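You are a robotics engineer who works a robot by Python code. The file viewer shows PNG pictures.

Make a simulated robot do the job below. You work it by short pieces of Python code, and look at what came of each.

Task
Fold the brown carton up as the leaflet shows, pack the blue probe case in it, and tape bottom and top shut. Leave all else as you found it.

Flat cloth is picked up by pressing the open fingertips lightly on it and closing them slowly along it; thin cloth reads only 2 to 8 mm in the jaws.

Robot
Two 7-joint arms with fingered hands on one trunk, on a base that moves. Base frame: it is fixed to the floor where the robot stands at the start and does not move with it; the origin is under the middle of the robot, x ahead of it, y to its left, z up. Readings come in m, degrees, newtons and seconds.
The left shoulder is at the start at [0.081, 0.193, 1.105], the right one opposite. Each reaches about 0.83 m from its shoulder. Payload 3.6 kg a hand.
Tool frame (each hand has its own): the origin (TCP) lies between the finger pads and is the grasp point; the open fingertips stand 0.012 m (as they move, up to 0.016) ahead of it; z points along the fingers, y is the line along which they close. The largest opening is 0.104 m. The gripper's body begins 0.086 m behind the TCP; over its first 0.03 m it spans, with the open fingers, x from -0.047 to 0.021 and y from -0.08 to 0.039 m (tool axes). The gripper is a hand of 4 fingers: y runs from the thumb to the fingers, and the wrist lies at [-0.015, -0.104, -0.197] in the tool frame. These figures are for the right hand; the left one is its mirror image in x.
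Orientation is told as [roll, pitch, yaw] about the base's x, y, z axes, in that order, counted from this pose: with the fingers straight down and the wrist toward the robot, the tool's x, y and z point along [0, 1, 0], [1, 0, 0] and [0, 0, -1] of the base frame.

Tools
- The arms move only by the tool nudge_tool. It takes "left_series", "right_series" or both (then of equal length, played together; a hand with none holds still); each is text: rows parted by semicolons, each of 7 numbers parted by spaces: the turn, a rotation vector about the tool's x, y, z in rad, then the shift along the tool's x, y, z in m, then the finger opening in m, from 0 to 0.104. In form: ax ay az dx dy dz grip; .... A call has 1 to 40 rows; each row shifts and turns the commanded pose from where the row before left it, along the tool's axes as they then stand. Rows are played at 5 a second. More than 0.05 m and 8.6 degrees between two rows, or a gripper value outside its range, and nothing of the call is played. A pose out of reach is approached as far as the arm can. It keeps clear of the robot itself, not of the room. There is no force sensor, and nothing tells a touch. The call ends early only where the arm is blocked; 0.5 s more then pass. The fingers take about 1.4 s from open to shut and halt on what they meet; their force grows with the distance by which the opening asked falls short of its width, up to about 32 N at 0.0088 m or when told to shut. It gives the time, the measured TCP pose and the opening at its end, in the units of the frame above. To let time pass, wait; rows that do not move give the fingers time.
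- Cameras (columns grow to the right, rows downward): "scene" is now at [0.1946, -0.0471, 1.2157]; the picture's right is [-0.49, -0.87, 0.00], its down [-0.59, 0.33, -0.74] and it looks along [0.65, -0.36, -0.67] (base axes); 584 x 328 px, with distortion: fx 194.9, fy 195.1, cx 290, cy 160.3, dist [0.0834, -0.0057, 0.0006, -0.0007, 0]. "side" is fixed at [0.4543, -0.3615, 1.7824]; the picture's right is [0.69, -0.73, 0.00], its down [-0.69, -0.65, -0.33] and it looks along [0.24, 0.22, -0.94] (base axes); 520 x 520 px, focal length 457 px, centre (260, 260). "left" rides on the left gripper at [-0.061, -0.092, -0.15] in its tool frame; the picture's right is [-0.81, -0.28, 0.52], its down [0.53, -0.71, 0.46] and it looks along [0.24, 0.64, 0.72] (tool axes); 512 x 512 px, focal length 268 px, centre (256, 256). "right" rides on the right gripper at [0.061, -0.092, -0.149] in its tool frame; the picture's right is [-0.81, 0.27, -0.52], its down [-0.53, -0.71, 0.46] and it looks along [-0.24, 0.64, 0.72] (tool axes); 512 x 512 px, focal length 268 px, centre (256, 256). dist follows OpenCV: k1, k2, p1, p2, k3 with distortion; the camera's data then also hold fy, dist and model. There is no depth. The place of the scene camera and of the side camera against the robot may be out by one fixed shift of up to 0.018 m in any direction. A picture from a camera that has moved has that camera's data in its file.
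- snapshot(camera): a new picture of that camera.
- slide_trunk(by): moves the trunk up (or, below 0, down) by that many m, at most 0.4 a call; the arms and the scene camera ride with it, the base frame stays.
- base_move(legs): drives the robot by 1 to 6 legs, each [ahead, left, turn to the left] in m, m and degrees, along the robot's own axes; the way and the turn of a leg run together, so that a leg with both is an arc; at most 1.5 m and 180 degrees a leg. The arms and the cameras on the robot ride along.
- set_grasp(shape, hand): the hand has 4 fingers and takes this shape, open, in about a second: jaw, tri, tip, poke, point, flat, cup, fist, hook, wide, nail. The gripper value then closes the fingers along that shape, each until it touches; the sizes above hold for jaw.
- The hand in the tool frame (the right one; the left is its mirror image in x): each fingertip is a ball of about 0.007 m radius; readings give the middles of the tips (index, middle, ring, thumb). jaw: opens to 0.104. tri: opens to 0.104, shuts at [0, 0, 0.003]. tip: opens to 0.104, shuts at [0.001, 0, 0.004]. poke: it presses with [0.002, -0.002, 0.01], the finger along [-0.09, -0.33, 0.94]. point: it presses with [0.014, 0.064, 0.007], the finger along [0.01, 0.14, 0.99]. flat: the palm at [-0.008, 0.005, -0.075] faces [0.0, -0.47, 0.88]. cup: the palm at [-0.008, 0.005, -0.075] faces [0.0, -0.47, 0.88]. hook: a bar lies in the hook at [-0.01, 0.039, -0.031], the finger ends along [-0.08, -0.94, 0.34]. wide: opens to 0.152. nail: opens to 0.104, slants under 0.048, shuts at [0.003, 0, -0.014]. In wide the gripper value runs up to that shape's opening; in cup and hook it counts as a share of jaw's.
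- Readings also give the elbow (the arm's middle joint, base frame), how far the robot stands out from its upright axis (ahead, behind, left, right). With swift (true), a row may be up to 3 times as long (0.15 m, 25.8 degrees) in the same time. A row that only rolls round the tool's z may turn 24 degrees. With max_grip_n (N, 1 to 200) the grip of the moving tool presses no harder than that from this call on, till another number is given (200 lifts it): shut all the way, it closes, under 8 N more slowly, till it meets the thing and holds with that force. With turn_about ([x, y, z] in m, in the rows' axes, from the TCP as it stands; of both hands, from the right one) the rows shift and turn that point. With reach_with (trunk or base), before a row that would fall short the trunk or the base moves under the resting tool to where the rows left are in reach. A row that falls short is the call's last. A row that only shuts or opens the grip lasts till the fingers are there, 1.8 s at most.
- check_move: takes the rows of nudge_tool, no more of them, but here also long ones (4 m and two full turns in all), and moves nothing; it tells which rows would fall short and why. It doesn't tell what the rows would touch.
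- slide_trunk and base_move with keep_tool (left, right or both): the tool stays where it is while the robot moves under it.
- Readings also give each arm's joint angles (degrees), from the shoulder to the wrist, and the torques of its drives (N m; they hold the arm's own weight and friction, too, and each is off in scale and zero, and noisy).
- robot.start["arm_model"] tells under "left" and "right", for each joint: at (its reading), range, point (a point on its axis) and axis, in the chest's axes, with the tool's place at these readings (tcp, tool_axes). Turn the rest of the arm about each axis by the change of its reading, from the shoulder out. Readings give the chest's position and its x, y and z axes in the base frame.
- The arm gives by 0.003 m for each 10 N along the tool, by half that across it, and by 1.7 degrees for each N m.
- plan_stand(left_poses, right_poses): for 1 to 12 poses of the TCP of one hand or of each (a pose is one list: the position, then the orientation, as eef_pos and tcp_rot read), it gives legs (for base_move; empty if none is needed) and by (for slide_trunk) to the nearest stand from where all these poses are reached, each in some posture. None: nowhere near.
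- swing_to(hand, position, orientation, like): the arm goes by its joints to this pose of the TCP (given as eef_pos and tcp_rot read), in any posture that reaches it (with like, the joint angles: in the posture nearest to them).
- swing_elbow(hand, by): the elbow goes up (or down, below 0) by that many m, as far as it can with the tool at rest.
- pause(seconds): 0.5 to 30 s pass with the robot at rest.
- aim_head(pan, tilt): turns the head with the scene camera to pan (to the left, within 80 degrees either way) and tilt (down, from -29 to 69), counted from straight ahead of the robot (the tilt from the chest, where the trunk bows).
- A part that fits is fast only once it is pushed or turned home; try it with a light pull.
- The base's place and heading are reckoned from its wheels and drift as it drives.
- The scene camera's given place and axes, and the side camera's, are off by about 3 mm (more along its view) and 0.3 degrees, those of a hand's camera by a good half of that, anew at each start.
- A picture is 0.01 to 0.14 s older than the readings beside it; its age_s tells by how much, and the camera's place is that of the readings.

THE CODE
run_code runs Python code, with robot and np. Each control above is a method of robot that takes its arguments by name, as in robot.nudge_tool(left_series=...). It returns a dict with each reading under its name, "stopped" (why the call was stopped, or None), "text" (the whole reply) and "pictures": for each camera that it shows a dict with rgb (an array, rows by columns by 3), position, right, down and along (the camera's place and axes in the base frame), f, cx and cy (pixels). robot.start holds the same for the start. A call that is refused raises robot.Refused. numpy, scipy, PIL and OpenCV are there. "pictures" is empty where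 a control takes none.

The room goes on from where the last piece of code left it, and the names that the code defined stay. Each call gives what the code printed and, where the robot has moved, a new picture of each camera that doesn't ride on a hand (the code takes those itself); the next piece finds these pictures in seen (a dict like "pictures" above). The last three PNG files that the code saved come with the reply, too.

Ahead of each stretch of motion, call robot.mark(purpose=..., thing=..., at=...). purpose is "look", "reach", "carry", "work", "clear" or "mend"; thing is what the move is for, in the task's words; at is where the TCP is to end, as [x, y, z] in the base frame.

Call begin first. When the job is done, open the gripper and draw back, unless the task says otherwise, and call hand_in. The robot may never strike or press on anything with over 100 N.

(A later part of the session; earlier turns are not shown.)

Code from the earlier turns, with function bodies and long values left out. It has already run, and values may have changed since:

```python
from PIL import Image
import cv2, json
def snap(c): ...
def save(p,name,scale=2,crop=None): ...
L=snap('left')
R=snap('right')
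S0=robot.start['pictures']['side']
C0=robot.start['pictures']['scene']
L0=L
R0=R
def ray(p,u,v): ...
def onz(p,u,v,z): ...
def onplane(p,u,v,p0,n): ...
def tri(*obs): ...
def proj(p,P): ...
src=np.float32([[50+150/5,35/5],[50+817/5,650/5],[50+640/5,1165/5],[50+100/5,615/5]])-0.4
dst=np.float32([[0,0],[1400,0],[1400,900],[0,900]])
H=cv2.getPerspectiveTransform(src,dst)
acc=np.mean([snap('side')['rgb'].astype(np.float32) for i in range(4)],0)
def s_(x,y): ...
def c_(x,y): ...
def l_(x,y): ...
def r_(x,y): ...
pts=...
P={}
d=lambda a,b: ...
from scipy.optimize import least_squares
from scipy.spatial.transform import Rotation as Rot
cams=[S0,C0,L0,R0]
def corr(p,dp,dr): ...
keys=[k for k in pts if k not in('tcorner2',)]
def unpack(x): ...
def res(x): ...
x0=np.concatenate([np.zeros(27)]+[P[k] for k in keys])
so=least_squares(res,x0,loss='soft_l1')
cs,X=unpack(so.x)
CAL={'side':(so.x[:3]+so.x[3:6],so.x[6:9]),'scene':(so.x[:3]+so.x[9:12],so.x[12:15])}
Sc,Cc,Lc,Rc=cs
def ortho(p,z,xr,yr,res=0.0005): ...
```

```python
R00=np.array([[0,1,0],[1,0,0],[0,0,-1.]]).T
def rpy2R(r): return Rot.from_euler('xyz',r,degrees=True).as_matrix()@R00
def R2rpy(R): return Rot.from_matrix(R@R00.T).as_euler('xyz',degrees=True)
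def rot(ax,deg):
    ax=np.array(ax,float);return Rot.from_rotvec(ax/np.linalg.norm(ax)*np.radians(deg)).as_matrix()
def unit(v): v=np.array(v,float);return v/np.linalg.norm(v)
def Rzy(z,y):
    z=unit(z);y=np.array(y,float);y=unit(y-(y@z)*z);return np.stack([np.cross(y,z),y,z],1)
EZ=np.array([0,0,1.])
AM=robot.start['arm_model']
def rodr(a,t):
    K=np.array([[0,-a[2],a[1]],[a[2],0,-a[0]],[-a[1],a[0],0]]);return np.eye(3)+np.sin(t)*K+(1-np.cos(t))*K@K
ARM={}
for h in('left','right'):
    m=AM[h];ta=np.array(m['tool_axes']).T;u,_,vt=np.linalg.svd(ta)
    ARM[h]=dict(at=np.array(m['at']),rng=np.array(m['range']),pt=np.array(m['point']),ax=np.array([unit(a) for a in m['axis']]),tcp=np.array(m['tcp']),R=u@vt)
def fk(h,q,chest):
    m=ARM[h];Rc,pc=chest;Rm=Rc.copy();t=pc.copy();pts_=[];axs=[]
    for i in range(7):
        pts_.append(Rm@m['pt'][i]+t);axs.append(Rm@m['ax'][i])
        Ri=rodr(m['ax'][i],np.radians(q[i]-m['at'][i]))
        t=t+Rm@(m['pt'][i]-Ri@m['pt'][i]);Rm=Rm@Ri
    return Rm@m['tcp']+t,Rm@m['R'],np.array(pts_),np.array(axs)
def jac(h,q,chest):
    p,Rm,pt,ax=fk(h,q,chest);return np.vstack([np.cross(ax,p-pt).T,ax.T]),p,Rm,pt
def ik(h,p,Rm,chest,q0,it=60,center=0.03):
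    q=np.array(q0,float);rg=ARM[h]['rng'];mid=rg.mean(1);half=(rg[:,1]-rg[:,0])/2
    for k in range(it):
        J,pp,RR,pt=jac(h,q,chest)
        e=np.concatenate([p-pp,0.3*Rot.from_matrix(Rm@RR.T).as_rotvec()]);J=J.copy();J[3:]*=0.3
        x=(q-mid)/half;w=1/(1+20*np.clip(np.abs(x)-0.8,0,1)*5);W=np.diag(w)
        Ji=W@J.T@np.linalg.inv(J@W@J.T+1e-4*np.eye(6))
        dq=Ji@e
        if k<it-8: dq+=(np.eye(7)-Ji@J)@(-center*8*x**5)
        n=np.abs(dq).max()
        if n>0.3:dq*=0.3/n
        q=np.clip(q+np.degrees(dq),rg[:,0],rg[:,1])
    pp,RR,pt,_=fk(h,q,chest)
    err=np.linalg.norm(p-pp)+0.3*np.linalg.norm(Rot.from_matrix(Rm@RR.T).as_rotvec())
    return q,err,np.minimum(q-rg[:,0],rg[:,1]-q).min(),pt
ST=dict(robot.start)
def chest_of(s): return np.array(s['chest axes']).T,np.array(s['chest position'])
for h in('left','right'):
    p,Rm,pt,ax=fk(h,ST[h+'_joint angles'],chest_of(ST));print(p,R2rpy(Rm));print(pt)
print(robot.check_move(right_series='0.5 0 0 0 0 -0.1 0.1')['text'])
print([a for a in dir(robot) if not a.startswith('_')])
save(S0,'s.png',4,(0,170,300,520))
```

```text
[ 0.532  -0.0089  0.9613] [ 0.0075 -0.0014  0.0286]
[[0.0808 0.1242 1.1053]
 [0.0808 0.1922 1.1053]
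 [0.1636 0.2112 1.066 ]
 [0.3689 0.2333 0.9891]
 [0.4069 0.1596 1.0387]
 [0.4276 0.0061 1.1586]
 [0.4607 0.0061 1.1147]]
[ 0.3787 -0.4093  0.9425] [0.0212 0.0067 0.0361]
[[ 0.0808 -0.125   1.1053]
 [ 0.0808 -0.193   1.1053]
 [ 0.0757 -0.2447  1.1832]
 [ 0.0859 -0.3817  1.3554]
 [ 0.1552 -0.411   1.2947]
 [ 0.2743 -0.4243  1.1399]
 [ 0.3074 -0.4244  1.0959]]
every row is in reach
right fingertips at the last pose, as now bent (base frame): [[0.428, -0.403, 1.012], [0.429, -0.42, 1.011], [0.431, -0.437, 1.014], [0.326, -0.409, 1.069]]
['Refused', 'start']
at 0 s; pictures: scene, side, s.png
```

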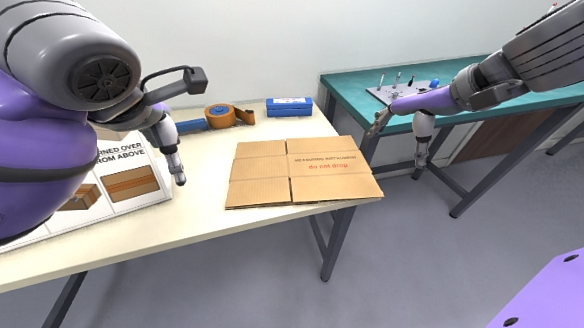

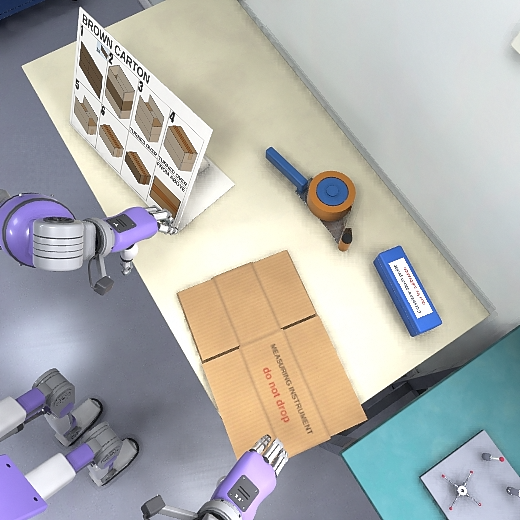

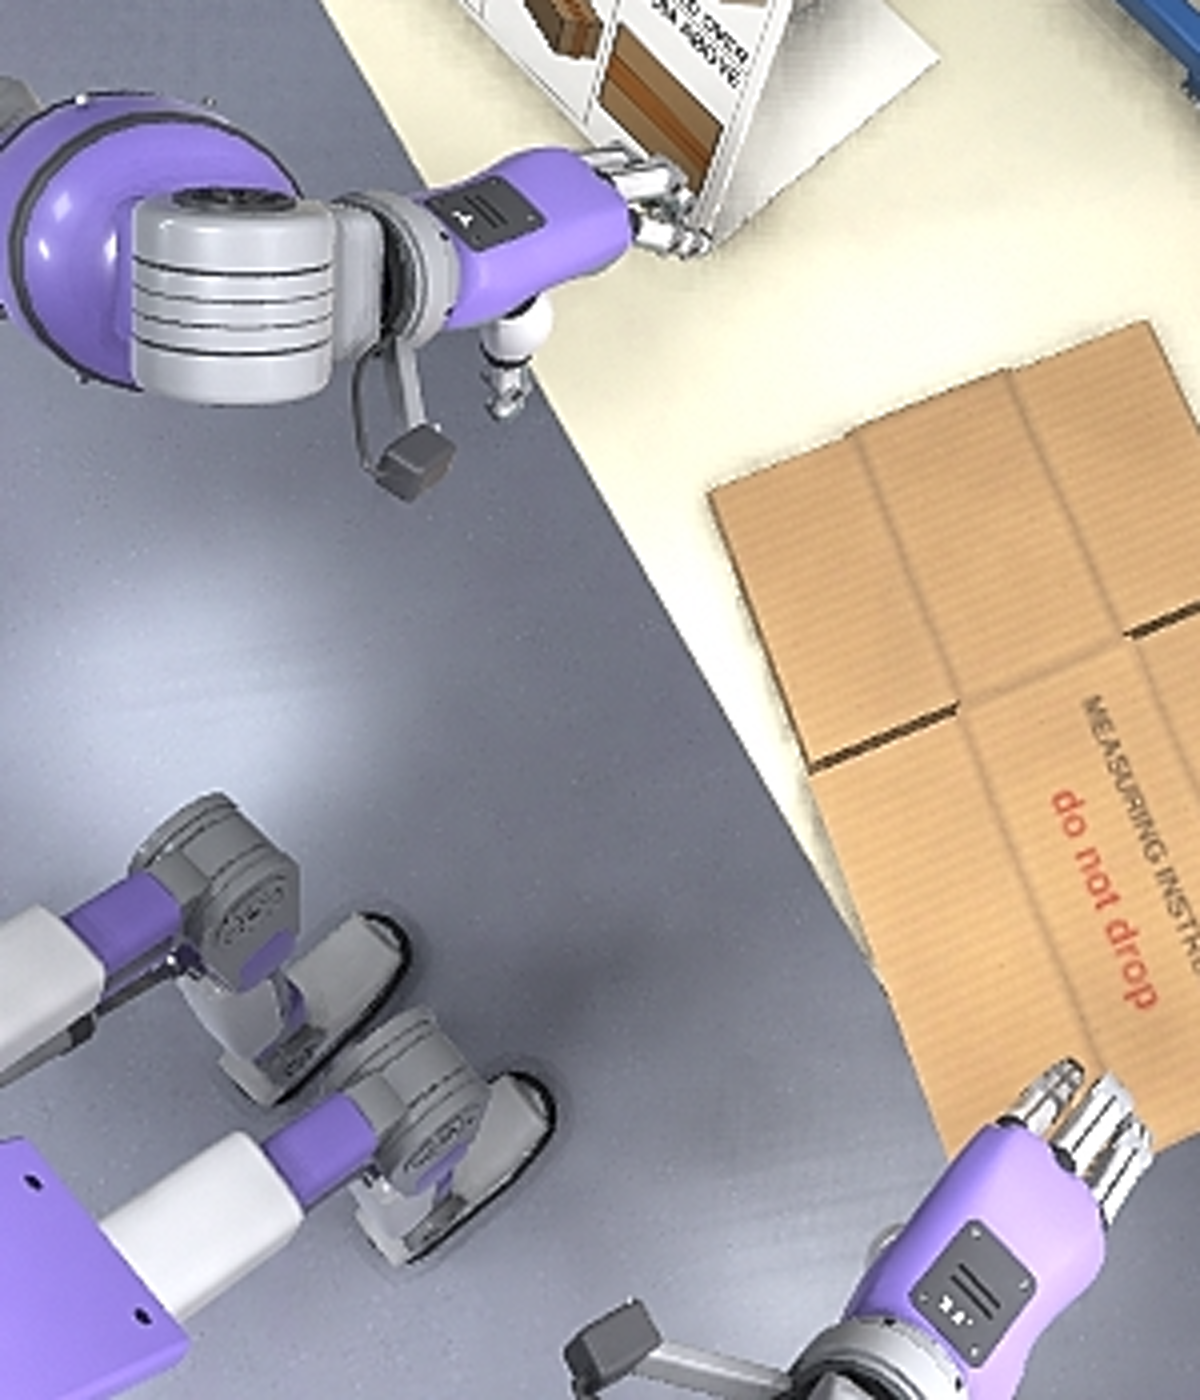

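```python
CMD={}
def upd(r,sync=()):
    global ST
    for k,v in r.items():
        if k not in('pictures',): ST[k]=v
    for h in sync: CMD[h]=[np.array(ST[h+'_eef_pos']),rpy2R(ST[h+'_tcp_rot']),CMD[h][2] if h in CMD else 0.104]
    if r.get('stopped'): print('STOPPED',r['stopped'])
    return r
def meas(h): return np.array(ST[h+'_eef_pos']),rpy2R(ST[h+'_tcp_rot'])
def tips(h):
    p,Rm=meas(h);return np.array(ST[h+'_fingertips'])@Rm.T+p
def status(hs=('left','right')):
    for h in hs:
        p,Rm=meas(h);c=CMD[h]
        print(h,'pos',p,'rpy',np.round(R2rpy(Rm),1),'err mm',np.round((p-c[0])*1000,1),'deg',np.round(np.degrees(Rot.from_matrix(Rm@c[1].T).as_rotvec()),1),'gap',ST[h+'_finger_gap'])
        print('   q',ST[h+'_joint angles'],'tau',ST[h+'_joint torques'])
    print('t',ST['t'],'base',ST['robot x, y, heading'],'chest',ST['chest position'],ST['chest axes'][0])
print('leaflet top right',tri((Sc,213.4,130),(Lc,117,125)))
robot.mark(purpose='reach',thing='brown carton',at=[0.53,-0.01,1.08])
r=upd(robot.slide_trunk(by=0.12),('left','right'));print(r['text'])
```

```text
leaflet top right (array([0.7738, 0.0466, 1.041 ]), [0.0013302573950400947, 0.0013302573950401337])
t: 2.0
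left_eef_pos: [0.5332, -0.0075, 1.08]
left_tcp_rot: [-0.1, 0.1, 0.0]
left_finger_gap: 0.1038
left_shape: jaw
left_fingertips: [[-0.0059, 0.0578, 0.0032], [0.0102, 0.0592, 0.0037], [0.029, 0.0604, -0.0004], [0.0009, -0.0587, 0.0022]]
left_joint angles: [81.6, 5.9, -42.7, 102.9, 21.3, -114.5, 48.5]
left_joint torques: [15.5, -2.39, 3.54, 4.33, -0.25, 0.32, 0.07]
left_elbow: [0.3368, 0.2038, 1.0899]
right_eef_pos: [0.3797, -0.4086, 1.0612]
right_tcp_rot: [0.1, 0.1, 0.1]
right_finger_gap: 0.1035
right_shape: jaw
right_fingertips: [[0.0071, 0.0582, 0.003], [-0.0108, 0.0583, 0.0049], [-0.0285, 0.0581, -0.0005], [0.0001, -0.0591, 0.0016]]
right_joint angles: [20.3, 145.5, -37.8, 126.9, 35.9, 3.7, 94.9]
right_joint torques: [7.09, 12.16, 3.26, -3.22, -0.02, -0.11, 0.05]
right_elbow: [0.0852, -0.3847, 1.4754]
trunk travel left (down, up): [-0.457, 0.079]
robot x, y, heading: [-0.0027, -0.0015, -0.1]
stands out: [0.608, 0.26, 0.271, 0.485]
chest position: [0.0372, -0.0004, 1.2366]
chest axes: [[0.9252, 0.0, -0.3795], [0.0, 1.0, -0.0001], [0.3795, 0.0001, 0.9252]]
head pan, tilt: [-29.2, 42.3]
at 2 s; pictures: scene, side
```

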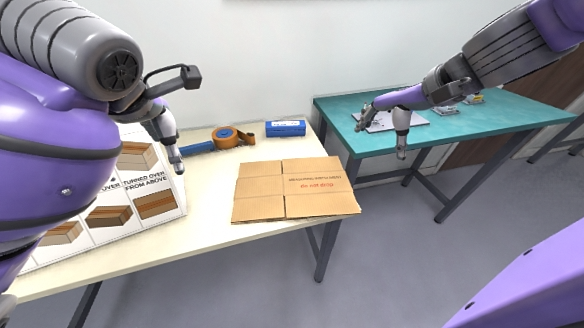

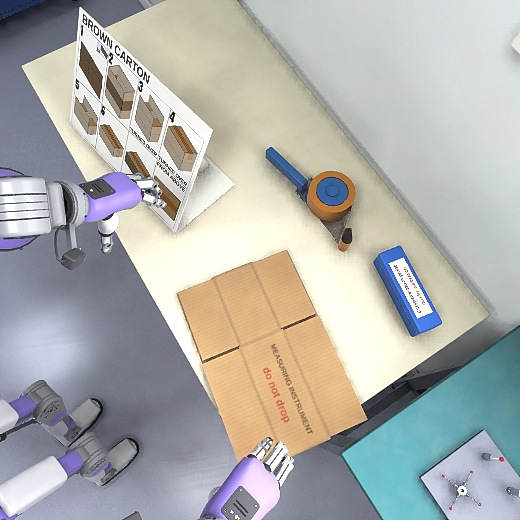

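```python
C1=seen['scene'];L1=snap('left');R1=snap('right')
save(C1,'c.png',6,(0,110,200,280))
eL=unit([-0.412,-0.911,0]);eD=np.cross(EZ,eL);print(eD)
FL=np.array([0.6477,-0.1054,0.783]);FR=np.array([0.4788,-0.4792,0.789])
CH0=(np.array(ST['chest axes']).T,np.array(ST['chest position'])-np.array([-0.0027,-0.0015,0]))
def chest_at(x,y,hd,ch=None):
    ch=ch or CH0;Rz=rot(EZ,hd);return Rz@ch[0],Rz@ch[1]+np.array([x,y,0])
cs_=lambda a:(np.cos(np.radians(a)),np.sin(np.radians(a)))
def Rstop(lean=50): c,s=cs_(lean);return Rzy(s*eL-c*EZ,eD)
def Rgroove(t): c,s=cs_(t);return Rzy(-c*eL-s*EZ,-EZ*c+s*eL)
def Rpinch(t): c,s=cs_(t);return Rzy(c*eD-s*EZ,-eL)
BC=np.array([0.60,-0.27,0.78])
def gunpose(roller,al):
    c,s=cs_(al);X=np.array([-1.,0,0]);h=c*X+s*EZ;b=-s*X+c*EZ
    return np.array(roller)+0.21*h+0.035*b+np.array([0,0.018,0]),Rzy([0,1,0],b)
Rt=rot(EZ,-65.6)@rot(-eL,0)
Rup=Rzy(-EZ,[1,0,0])
poses={'left':[(FL,Rstop()),(FL-0.1*eD+0.09*EZ,Rpinch(20)),(BC+[0.12,0,0.235],rot([1,0,0],20)@Rup),(BC+[-0.03,0,0.195],rot(EZ,-90)@Rup),(BC+[-0.03,0,0.11],rot(EZ,-90)@Rup),(BC+[0,0.1,0.134],Rzy([0,-1,0],[1,0,0.5])),(BC+[0,0.1,0.2],Rzy([0,-1,0],[0,0,-1])),(BC+[0,0.1,0.06],Rzy([0,-1,0],[-1,0,-0.5]))],
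'right':[(FR,Rgroove(15)),(FL+0.24*eL+0.17*EZ,Rgroove(45)),(FL+0.14*eL-0.1*eD+0.1*eL+0.09*EZ,Rpinch(20)),(BC+[-0.12,0,0.235],rot([1,0,0],20)@Rup),
 gunpose(BC+[0.132,0,0.134],110),gunpose(BC+[0,0,0.196],90),gunpose(BC+[-0.132,0,0.134],20),gunpose(BC+[0.132,0,0.05],110),gunpose(BC+[-0.132,0,0.05],20),
 (BC+[0,-0.1,0.134],Rzy([0,1,0],[1,0,0.5])),(BC+[0,-0.1,0.06],Rzy([0,1,0],[-1,0,-0.5])),(np.array([0.868,-0.42,0.82]),rot(EZ,-25)@Rup),(np.array([0.915,-0.06,0.80]),Rup)]}
rng=np.random.default_rng(0)
def bestik(h,p,Rm,ch,n=6):
    best=None;rg=ARM[h]['rng']
    for k in range(n):
        q0=np.array([40,40,-30,90,0,0,0.]) if k==0 else rng.uniform(rg[:,0],rg[:,1])*0.7+0.3*rg.mean(1)
        q,e,m,pt=ik(h,p,Rm,ch,q0,40)
        sc=-e*5000+min(m,30)
        if best is None or sc>best[0]:best=(sc,q,e,m,pt)
        if e<1e-3 and m>20:break
    return best[1:]
for stand in[(0.06,-0.2,0),(0.12,-0.2,0),(0.1,-0.15,-12)]:
    ch=chest_at(*stand);print(stand)
    for h in poses:
        for p,Rm in poses[h]:
            q,e,m,pt=bestik(h,p,Rm,ch);print(h,np.round(p,2),'e %.3f m %.0f'%(e,m),np.round(q),'el',np.round(pt[3],2),'wr',np.round(pt[5],2))
```

```text
[ 0.9112 -0.4121  0.    ]
(0.06, -0.2, 0)
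left [ 0.65 -0.11  0.78] e 0.004 m 9 [ 74.  12. -34.  11. 105. -64. -46.] el [0.38 0.04 1.06] wr [0.62 0.08 0.9 ]
left [ 0.56 -0.06  0.87] e 0.000 m 19 [  5.  -4. -11. 113. -53. -32. 126.] el [ 0.05 -0.03  0.92] wr [ 0.34 -0.08  0.93]
left [ 0.72 -0.27  1.02] e 0.000 m 7 [109. -16. -89.  35.  46. -79.  48.] el [ 0.41 -0.12  1.21] wr [ 0.62 -0.32  1.21]
left [ 0.57 -0.27  0.98] e 0.000 m 42 [ 96.  19. -76.  80.  94. -64. -35.] el [0.41 0.07 1.15] wr [ 0.59 -0.17  1.17]
left [ 0.57 -0.27  0.89] e 0.000 m 40 [ 89.  17. -79.  75.  91. -58. -41.] el [0.4  0.06 1.11] wr [ 0.59 -0.17  1.09]
left [ 0.6  -0.17  0.91] e 0.000 m 56 [ 64.  33. -81.  61.  35.  53.  90.] el [0.31 0.14 1.03] wr [0.51 0.03 0.85]
left [ 0.6  -0.17  0.98] e 0.000 m 51 [ 76.  39. -58.  83. -72.  64. -65.] el [0.33 0.17 1.09] wr [0.58 0.03 1.08]
left [ 0.6  -0.17  0.84] e 0.062 m 17 [  85.   12. -107.   19.  -15.   98.  -61.] el [0.39 0.03 1.08] wr [0.64 0.03 0.93]
right [ 0.48 -0.48  0.79] e 0.000 m 53 [ 32.  68. -44.  91. -71.  40. -77.] el [ 0.16 -0.67  1.1 ] wr [ 0.4  -0.62  0.94]
right [ 0.55 -0.32  0.95] e 0.000 m 35 [103.  50. -90. 109. -97.  77.  -6.] el [ 0.34 -0.61  1.19] wr [ 0.51 -0.38  1.17]
right [ 0.46 -0.28  0.87] e 0.000 m 16 [ 39.  43. -80. 128. -50. -67.   8.] el [ 0.19 -0.58  0.99] wr [ 0.25 -0.3   0.95]
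right [ 0.48 -0.27  1.02] e 0.000 m 4 [-43. 130.  54. 140.  43. -54. 115.] el [ 0.33 -0.61  1.31] wr [ 0.38 -0.35  1.2 ]
right [ 0.84 -0.25  1.1 ] e 0.028 m 12 [ 107.   10. -130.   14. -145.  -51.    7.] el [ 0.43 -0.42  1.18] wr [ 0.71 -0.44  1.13]
right [ 0.64 -0.25  1.19] e 0.000 m 41 [ 71.  48. -45. 103. 104. -21.  54.] el [ 0.3  -0.61  1.1 ] wr [ 0.53 -0.45  1.17]
right [ 0.28 -0.25  1.02] e 0.000 m 24 [ 15.  61. -52. 120.  12.  61.  43.] el [ 0.12 -0.65  1.06] wr [ 0.26 -0.45  0.92]
right [ 0.84 -0.25  1.02] e 0.051 m 17 [ 101.   12. -127.   19. -141.  -46.   -4.] el [ 0.42 -0.43  1.15] wr [ 0.69 -0.44  1.05]
right [ 0.28 -0.25  0.93] e 0.000 m 43 [ 18.  52. -57. 101.   7.  72.  44.] el [ 0.12 -0.62  1.02] wr [ 0.26 -0.45  0.83]
right [ 0.6  -0.37  0.91] e 0.000 m 44 [ 64.  40. -79.  48.  28.  71. 105.] el [ 0.29 -0.57  1.04] wr [ 0.51 -0.57  0.85]
right [ 0.6  -0.37  0.84] e 0.089 m 9 [  88.   24. -120.   20.   -6.  106.  -70.] el [ 0.38 -0.49  1.09] wr [ 0.62 -0.55  0.94]
right [ 0.87 -0.42  0.82] e 0.093 m 17 [  94.    9. -103.   19.   64.  -38.   58.] el [ 0.41 -0.41  1.12] wr [ 0.68 -0.4   1.02]
right [ 0.92 -0.06  0.8 ] e 0.220 m 0 [ 88. -21. -98.   2.  57. -30.  48.] el [ 0.37 -0.25  1.11] wr [ 0.62 -0.17  1.  ]
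(0.12, -0.2, 0)
left [ 0.65 -0.11  0.78] e 0.000 m 51 [ 55.  28. -40.  56. 107. -54. -26.] el [0.35 0.12 1.  ] wr [0.62 0.08 0.9 ]
left [ 0.56 -0.06  0.87] e 0.000 m 24 [ 13.  32. -45. 120. 122.  67. -20.] el [0.15 0.14 0.95] wr [ 0.34 -0.08  0.93]
left [ 0.72 -0.27  1.02] e 0.000 m 18 [110.  -5. -90.  64.  46. -91.  62.] el [ 0.49 -0.06  1.21] wr [ 0.62 -0.32  1.21]
left [ 0.57 -0.27  0.98] e 0.000 m 47 [ 94.  24. -76.  97.  87. -63. -22.] el [0.46 0.09 1.14] wr [ 0.59 -0.17  1.17]
left [ 0.57 -0.27  0.89] e 0.000 m 46 [ 86.  23. -80.  92.  82. -56. -28.] el [0.45 0.09 1.1 ] wr [ 0.59 -0.17  1.09]
left [ 0.6  -0.17  0.91] e 0.000 m 63 [ 57.  40. -78.  78.  36.  49.  82.] el [0.33 0.17 1.02] wr [0.51 0.03 0.85]
left [ 0.6  -0.17  0.98] e 0.000 m 45 [ 68.  46. -55.  99. -76.  60. -58.] el [0.36 0.2  1.08] wr [0.58 0.03 1.08]
left [ 0.6  -0.17  0.84] e 0.004 m 9 [  81.    8. -107.   11.  -16.  105.  -65.] el [0.44 0.01 1.06] wr [0.68 0.03 0.9 ]
right [ 0.48 -0.48  0.79] e 0.000 m 44 [ 14.  75. -36. 100. -68.  32. -81.] el [ 0.19 -0.69  1.13] wr [ 0.4  -0.62  0.94]
right [ 0.55 -0.32  0.95] e 0.000 m 20 [ 100.   56.  -88.  124. -101.   79.    2.] el [ 0.37 -0.63  1.19] wr [ 0.51 -0.38  1.17]
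right [ 0.46 -0.28  0.87] e 0.000 m 12 [  68.   37. -124.  132.  129.   96. -155.] el [ 0.35 -0.56  1.03] wr [ 0.25 -0.3   0.95]
right [ 0.48 -0.27  1.02] e 0.093 m 0 [ 73.  54. -59. 144.  40. -88.  91.] el [ 0.34 -0.63  1.11] wr [ 0.41 -0.36  1.18]
right [ 0.84 -0.25  1.1 ] e 0.000 m 42 [ 81.  19. -32.  50. 102. -50.  40.] el [ 0.45 -0.48  1.09] wr [ 0.73 -0.45  1.12]
right [ 0.64 -0.25  1.19] e 0.000 m 26 [ 75.  61. -56. 118.  92.  -8.  73.] el [ 0.33 -0.65  1.14] wr [ 0.53 -0.45  1.17]
right [ 0.28 -0.25  1.02] e 0.000 m 19 [-21.   1.  11. 125. 133. -90. -75.] el [-0.02 -0.4   0.98] wr [ 0.26 -0.45  0.92]
right [ 0.84 -0.25  1.02] e 0.000 m 33 [ 78.  13. -25.  35. 105. -52.  22.] el [ 0.45 -0.45  1.08] wr [ 0.73 -0.45  1.04]
right [ 0.28 -0.25  0.93] e 0.000 m 39 [  8.  53. -55. 105.   3.  73.  39.] el [ 0.14 -0.63  1.03] wr [ 0.26 -0.45  0.83]
right [ 0.6  -0.37  0.91] e 0.000 m 49 [ 56.  51. -76.  67.  29.  66.  97.] el [ 0.31 -0.62  1.05] wr [ 0.51 -0.57  0.85]
right [ 0.6  -0.37  0.84] e 0.032 m 2 [  83.   22. -119.   13.   -9.  113.  -74.] el [ 0.43 -0.48  1.07] wr [ 0.66 -0.56  0.92]
right [ 0.87 -0.42  0.82] e 0.026 m 10 [ 86.   0.  -2.  12. -20. -42.  37.] el [ 0.47 -0.39  1.12] wr [ 0.74 -0.39  1.02]
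right [ 0.92 -0.06  0.8 ] e 0.162 m 8 [ 89. -15. -96.  19.  44. -38.  61.] el [ 0.45 -0.28  1.11] wr [ 0.68 -0.15  1.  ]
(0.1, -0.15, -12)
left [ 0.65 -0.11  0.78] e 0.000 m 57 [ 47.  36. -34.  65. 107. -46. -20.] el [0.36 0.16 1.  ] wr [0.62 0.08 0.9 ]
left [ 0.56 -0.06  0.87] e 0.000 m 24 [ -3.   8. -21. 120. 112.  52. -31.] el [0.1  0.08 0.94] wr [ 0.34 -0.08  0.93]
left [ 0.72 -0.27  1.02] e 0.000 m 23 [111.   1. -92.  61.  49. -92.  65.] el [ 0.5  -0.06  1.22] wr [ 0.62 -0.32  1.21]
left [ 0.57 -0.27  0.98] e 0.000 m 46 [ 92.  31. -74.  98.  83. -62. -16.] el [0.49 0.11 1.14] wr [ 0.59 -0.17  1.17]
left [ 0.57 -0.27  0.89] e 0.000 m 51 [ 84.  30. -77.  93.  79. -55. -21.] el [0.47 0.1  1.1 ] wr [ 0.59 -0.17  1.09]
left [ 0.6  -0.17  0.91] e 0.000 m 62 [ 46.  45. -65.  82.  41.  46.  74.] el [0.35 0.2  1.01] wr [0.51 0.03 0.85]
left [ 0.6  -0.17  0.98] e 0.000 m 39 [ 63.  55. -52. 105. -77.  52. -52.] el [0.39 0.24 1.09] wr [0.58 0.03 1.08]
left [ 0.6  -0.17  0.84] e 0.000 m 23 [ 75.  27. -79.  35. -35.  92. -55.] el [0.45 0.09 1.05] wr [0.69 0.03 0.9 ]
right [ 0.48 -0.48  0.79] e 0.000 m 60 [ 43.  61. -49.  84. -75.  52. -83.] el [ 0.14 -0.62  1.08] wr [ 0.4  -0.62  0.94]
right [ 0.55 -0.32  0.95] e 0.000 m 10 [  76.   37.  -55.  109.   68. -101.  162.] el [ 0.3  -0.56  1.09] wr [ 0.51 -0.38  1.17]
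right [ 0.46 -0.28  0.87] e 0.000 m 14 [ 19.  42. -59. 130. -49. -43.  -7.] el [ 0.08 -0.53  0.98] wr [ 0.25 -0.3   0.95]
right [ 0.48 -0.27  1.02] e 0.000 m 4 [ 68.  45. -50. 140.  46. -84.  71.] el [ 0.25 -0.59  1.08] wr [ 0.38 -0.35  1.2 ]
right [ 0.84 -0.25  1.1 ] e 0.035 m 11 [  96.   -1.  -17.   13.  -87.   59. -161.] el [ 0.42 -0.4   1.17] wr [ 0.7  -0.44  1.13]
right [ 0.64 -0.25  1.19] e 0.000 m 44 [ 70.  37. -40. 100. 106. -32.  48.] el [ 0.28 -0.56  1.07] wr [ 0.53 -0.45  1.17]
right [ 0.28 -0.25  1.02] e 0.000 m 26 [ 25.  64. -60. 118.   8.  68.  52.] el [ 0.08 -0.62  1.07] wr [ 0.26 -0.45  0.92]
right [ 0.84 -0.25  1.02] e 0.057 m 2 [ 93.  -3. -30.   4. 113. -57.   5.] el [ 0.42 -0.38  1.15] wr [ 0.69 -0.43  1.05]
right [ 0.28 -0.25  0.93] e 0.000 m 38 [ 25.  54. -64.  99.   2.  77.  51.] el [ 0.09 -0.58  1.02] wr [ 0.26 -0.45  0.83]
right [ 0.6  -0.37  0.91] e 0.000 m 35 [ 70.  31. -85.  37.  22.  78. 111.] el [ 0.3  -0.52  1.04] wr [ 0.51 -0.57  0.85]
right [ 0.6  -0.37  0.84] e 0.105 m 7 [  90.   17. -123.   20.  -10.  108.  -71.] el [ 0.37 -0.47  1.1 ] wr [ 0.61 -0.55  0.95]
right [ 0.87 -0.42  0.82] e 0.095 m 18 [  89.    1.  -80.   20. -137.   40. -131.] el [ 0.41 -0.39  1.11] wr [ 0.68 -0.38  1.01]
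right [ 0.92 -0.06  0.8 ] e 0.211 m 3 [  91.  -20. -124.   15. -101.   28. -131.] el [ 0.4  -0.28  1.11] wr [ 0.65 -0.19  0.99]
at 2 s; pictures: c.png
```

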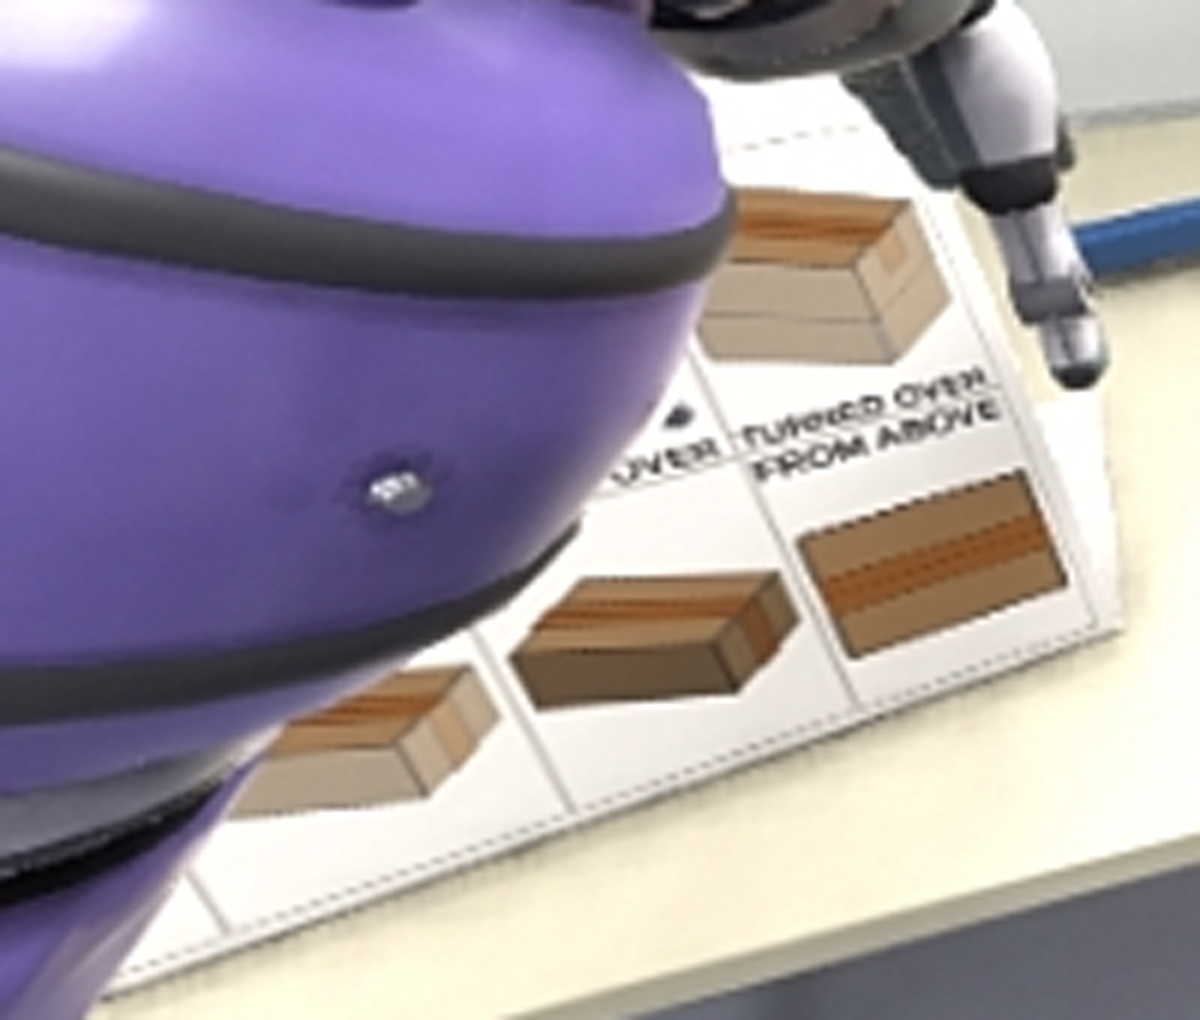

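```python
from scipy.spatial.transform import Slerp
def rows_for(h,poses):
    p,Rm,g=CMD[h];out=[]
    for q,Rq,gq in poses:
        rv=Rot.from_matrix(Rm.T@Rq).as_rotvec();dd=Rm.T@(np.array(q)-p)
        out.append(' '.join('%.6f'%v for v in list(rv)+list(dd))+' %.4f'%gq);p,Rm=np.array(q),Rq
    return '; '.join(out)
def dense(h,wps,start=None,smooth=0.0):
    cur=start or CMD[h];out=[tuple(cur)]
    for w in wps:
        a=out[-1];p=np.array(w[0],float) if w[0] is not None else a[0];Rm=w[1] if len(w)>1 and w[1] is not None else a[1];g=w[2] if len(w)>2 and w[2] is not None else a[2]
        rv=Rot.from_matrix(a[1].T@Rm).as_rotvec()
        n=int(max(2,np.linalg.norm(p-a[0])/0.002,np.degrees(np.linalg.norm(rv))/0.4,abs(g-a[2])/0.002))
        for s in np.arange(1,n+1)/n: out.append((a[0]+s*(p-a[0]),a[1]@Rot.from_rotvec(rv*s).as_matrix(),a[2]+s*(g-a[2])))
    if smooth:
        Pp=np.array([o[0] for o in out]);k=int(smooth/0.002);Q=Pp.copy()
        for i in range(len(Pp)):
            kk=min(k,i,len(Pp)-1-i);Q[i]=Pp[i-kk:i+kk+1].mean(0)
        out=[(Q[i],o[1],o[2]) for i,o in enumerate(out)]
    return out
def cost(D,step,ang):
    c=[0]
    for a,b in zip(D,D[1:]):
        c.append(c[-1]+max(np.linalg.norm(b[0]-a[0])/step,np.degrees(np.linalg.norm(Rot.from_matrix(a[1].T@b[1]).as_rotvec()))/ang,abs(b[2]-a[2])/0.02,1e-6))
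    return np.array(c)
def resamp(D,c,N):
    out=[]
    for s in np.arange(1,N+1)/N*c[-1]:
        i=min(max(np.searchsorted(c,s),1),len(D)-1);f=np.clip((s-c[i-1])/(c[i]-c[i-1]),0,1);a,b=D[i-1],D[i]
        out.append((a[0]+f*(b[0]-a[0]),a[1]@Rot.from_rotvec(f*Rot.from_matrix(a[1].T@b[1]).as_rotvec()).as_matrix(),a[2]+f*(b[2]-a[2])))
    return out
def plan(left=None,right=None,step=0.035,ang=7.5,smooth=0.03):
    Ds={h:dense(h,w,smooth=smooth) for h,w in(('left',left),('right',right)) if w}
    cs={h:cost(D,step,ang) for h,D in Ds.items()};N=int(np.ceil(max(c[-1] for c in cs.values())))
    return {h:resamp(Ds[h],cs[h],max(N,1)) for h in Ds}
def chk(pl):
    N=len(next(iter(pl.values())));idx=np.unique(np.round(np.linspace(0,N-1,min(N,40))).astype(int))
    r=robot.check_move(**{h+'_series':rows_for(h,[v[i] for i in idx]) for h,v in pl.items()});print('check',N,'rows:',r['text'][:900]);return 'every row is in reach' in r['text']
def play(pl,**kw):
    N=len(next(iter(pl.values())))
    for i in range(0,N,40):
        r=robot.nudge_tool(**{h+'_series':rows_for(h,v[i:i+40]) for h,v in pl.items()},**kw)
        for h,v in pl.items(): CMD[h]=list(v[min(i+40,N)-1])
        upd(r)
        if r.get('stopped'):
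            print(r['text']);upd(r,tuple(pl));return r
    return r
def go(left=None,right=None,step=0.035,ang=7.5,smooth=0.03,**kw):
    pl=plan(left,right,step,ang,smooth)
    if not chk(pl): print('NOT PLAYED');return None
    return play(pl,**kw)
def simq(pl,every=3):
    ch=chest_of(ST)
    for h,v in pl.items():
        q=np.array(ST[h+'_joint angles'])
        for i,(p,Rm,g) in enumerate(v):
            q,e,m,pt=ik(h,p,Rm,ch,q,14)
            if i%every==0 or i==len(v)-1: print(h,i,np.round(p,3),'e %.3f m %.0f'%(e,m),np.round(q),'el',np.round(pt[3],2),'wr',np.round(pt[5],2))
robot.mark(purpose='reach',thing='brown carton',at=[0.63,-0.22,1.08])
r=upd(robot.base_move(legs=[[0.11,-0.155,-6]]),('left','right'));status()
r=upd(robot.set_grasp(shape='poke',hand='left'));print(r['text'])
```

```text
left pos [ 0.6297 -0.2249  1.0814] rpy [-0.1  0.  -5.9] err mm [0. 0. 0.] deg [0. 0. 0.] gap 0.1038
   q [81.8, 5.9, -42.7, 103.0, 21.3, -114.6, 48.6] tau [14.76, -1.97, 3.31, 4.68, -0.26, 0.35, 0.06]
right pos [ 0.4354 -0.6074  1.0613] rpy [ 0.1  0.1 -6. ] err mm [0. 0. 0.] deg [0. 0. 0.] gap 0.1035
   q [20.4, 145.6, -37.8, 127.0, 35.9, 3.7, 95.0] tau [7.21, 12.75, 3.78, -3.08, 0.06, 0.07, 0.12]
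t 4.3 base [0.1037, -0.1591, -5.8] chest [0.1372, -0.1655, 1.2368] [0.9202, -0.0953, -0.3796]
t: 5.9
left_eef_pos: [0.6296, -0.2247, 1.0816]
left_tcp_rot: [-0.1, 0.0, -5.9]
left_finger_gap: 0.0
left_shape: poke
left_fingertips: [[-0.0019, 0.0032, 0.0028], [0.0102, -0.0035, -0.041], [0.025, -0.007, -0.0521], [-0.0105, 0.0004, -0.0389]]
left_joint angles: [81.8, 5.9, -42.7, 103.0, 21.3, -114.6, 48.6]
left_joint torques: [14.83, -1.41, 3.36, 4.74, -0.22, 0.24, 0.04]
left_elbow: [0.4551, 0.0056, 1.0869]
right_eef_pos: [0.4355, -0.6072, 1.0616]
right_tcp_rot: [0.1, 0.1, -6.0]
right_finger_gap: 0.1035
right_shape: jaw
right_fingertips: [[0.0071, 0.0582, 0.003], [-0.0108, 0.0583, 0.0049], [-0.0285, 0.0581, -0.0005], [0.0001, -0.0591, 0.0016]]
right_joint angles: [20.4, 145.6, -37.8, 127.0, 35.9, 3.8, 95.0]
right_joint torques: [6.64, 13.21, 3.78, -3.06, 0.09, -0.02, 0.1]
right_elbow: [0.1458, -0.5521, 1.4755]
trunk travel left (down, up): [-0.457, 0.079]
robot x, y, heading: [0.1038, -0.1593, -5.8]
stands out: [0.577, 0.26, 0.271, 0.485]
chest position: [0.1372, -0.1652, 1.2368]
chest axes: [[0.9203, -0.0956, -0.3795], [0.1033, 0.9947, 0.0], [0.3774, -0.0392, 0.9252]]
head pan, tilt: [-29.2, 42.3]
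at 6 s; pictures: scene, side
```

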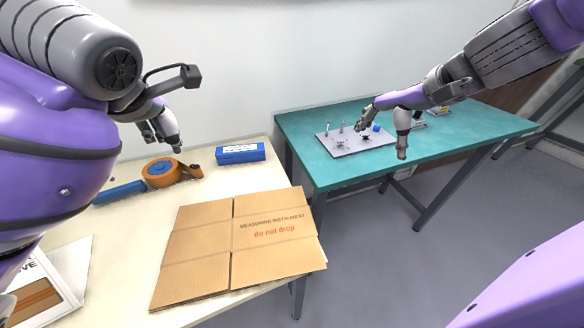

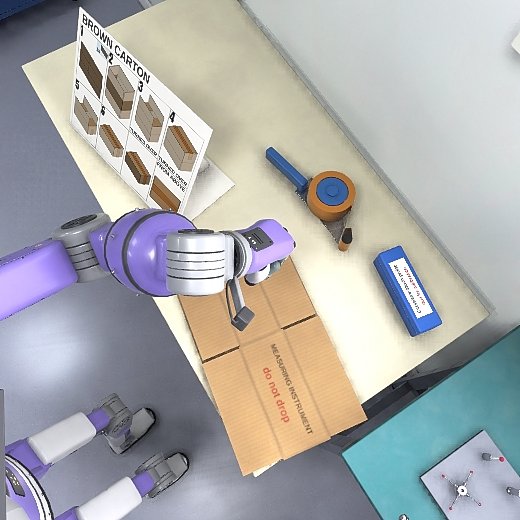

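```python
def cal(p,name): return corr(p,*CAL[name])
C2=cal(seen['scene'],'scene');S2=cal(seen['side'],'side');L2=snap('left');R2=snap('right')
def overlay(p,segs,name,scale=3,crop=None,pts_=()):
    im=np.asarray(p['rgb']).astype(np.uint8);x0,y0=(crop[0],crop[1]) if crop else (0,0)
    if crop: im=im[crop[1]:crop[3],crop[0]:crop[2]]
    im=cv2.resize(im,None,fx=scale,fy=scale,interpolation=cv2.INTER_CUBIC)
    for a,b in segs:
        Q=np.linspace(a,b,10)
        if (((Q-p['position'])@p['along'])<0.02).any():continue
        uv=(proj(p,Q)-[x0,y0])*scale
        if np.abs(uv).max()>2e4:continue
        cv2.polylines(im,[np.round(uv*8).astype(np.int32)],False,(0,255,0),1,cv2.LINE_AA,3)
    for q in pts_:
        if (np.array(q)-p['position'])@p['along']<0.02:continue
        uv=(proj(p,q)[0]-[x0,y0])*scale
        if np.abs(uv).max()<2e4: cv2.circle(im,tuple(int(round(t)) for t in uv),3,(255,0,0),-1)
    Image.fromarray(im).save(name)
print('teal corner',tri((Sc,160+725/4,130+1297/4),(C2,316,189)), tri((Cc,321,75),(C2,273,115)))
overlay(C2,[],'c.png',5,(130,130,380,328),list(P.values()))
overlay(L2,[],'l.png',2.5,None,list(P.values()))
overlay(R2,[],'r.png',2.5,None,list(P.values()))
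```

```text
teal corner (array([ 0.516 , -0.5162,  0.873 ]), [0.0048943335616517016, 0.004894333561651669]) (array([ 0.9391, -0.6226,  0.8871]), [0.004503341711908651, 0.004503341711908587])
at 6 s; pictures: c.png, l.png, r.png
```

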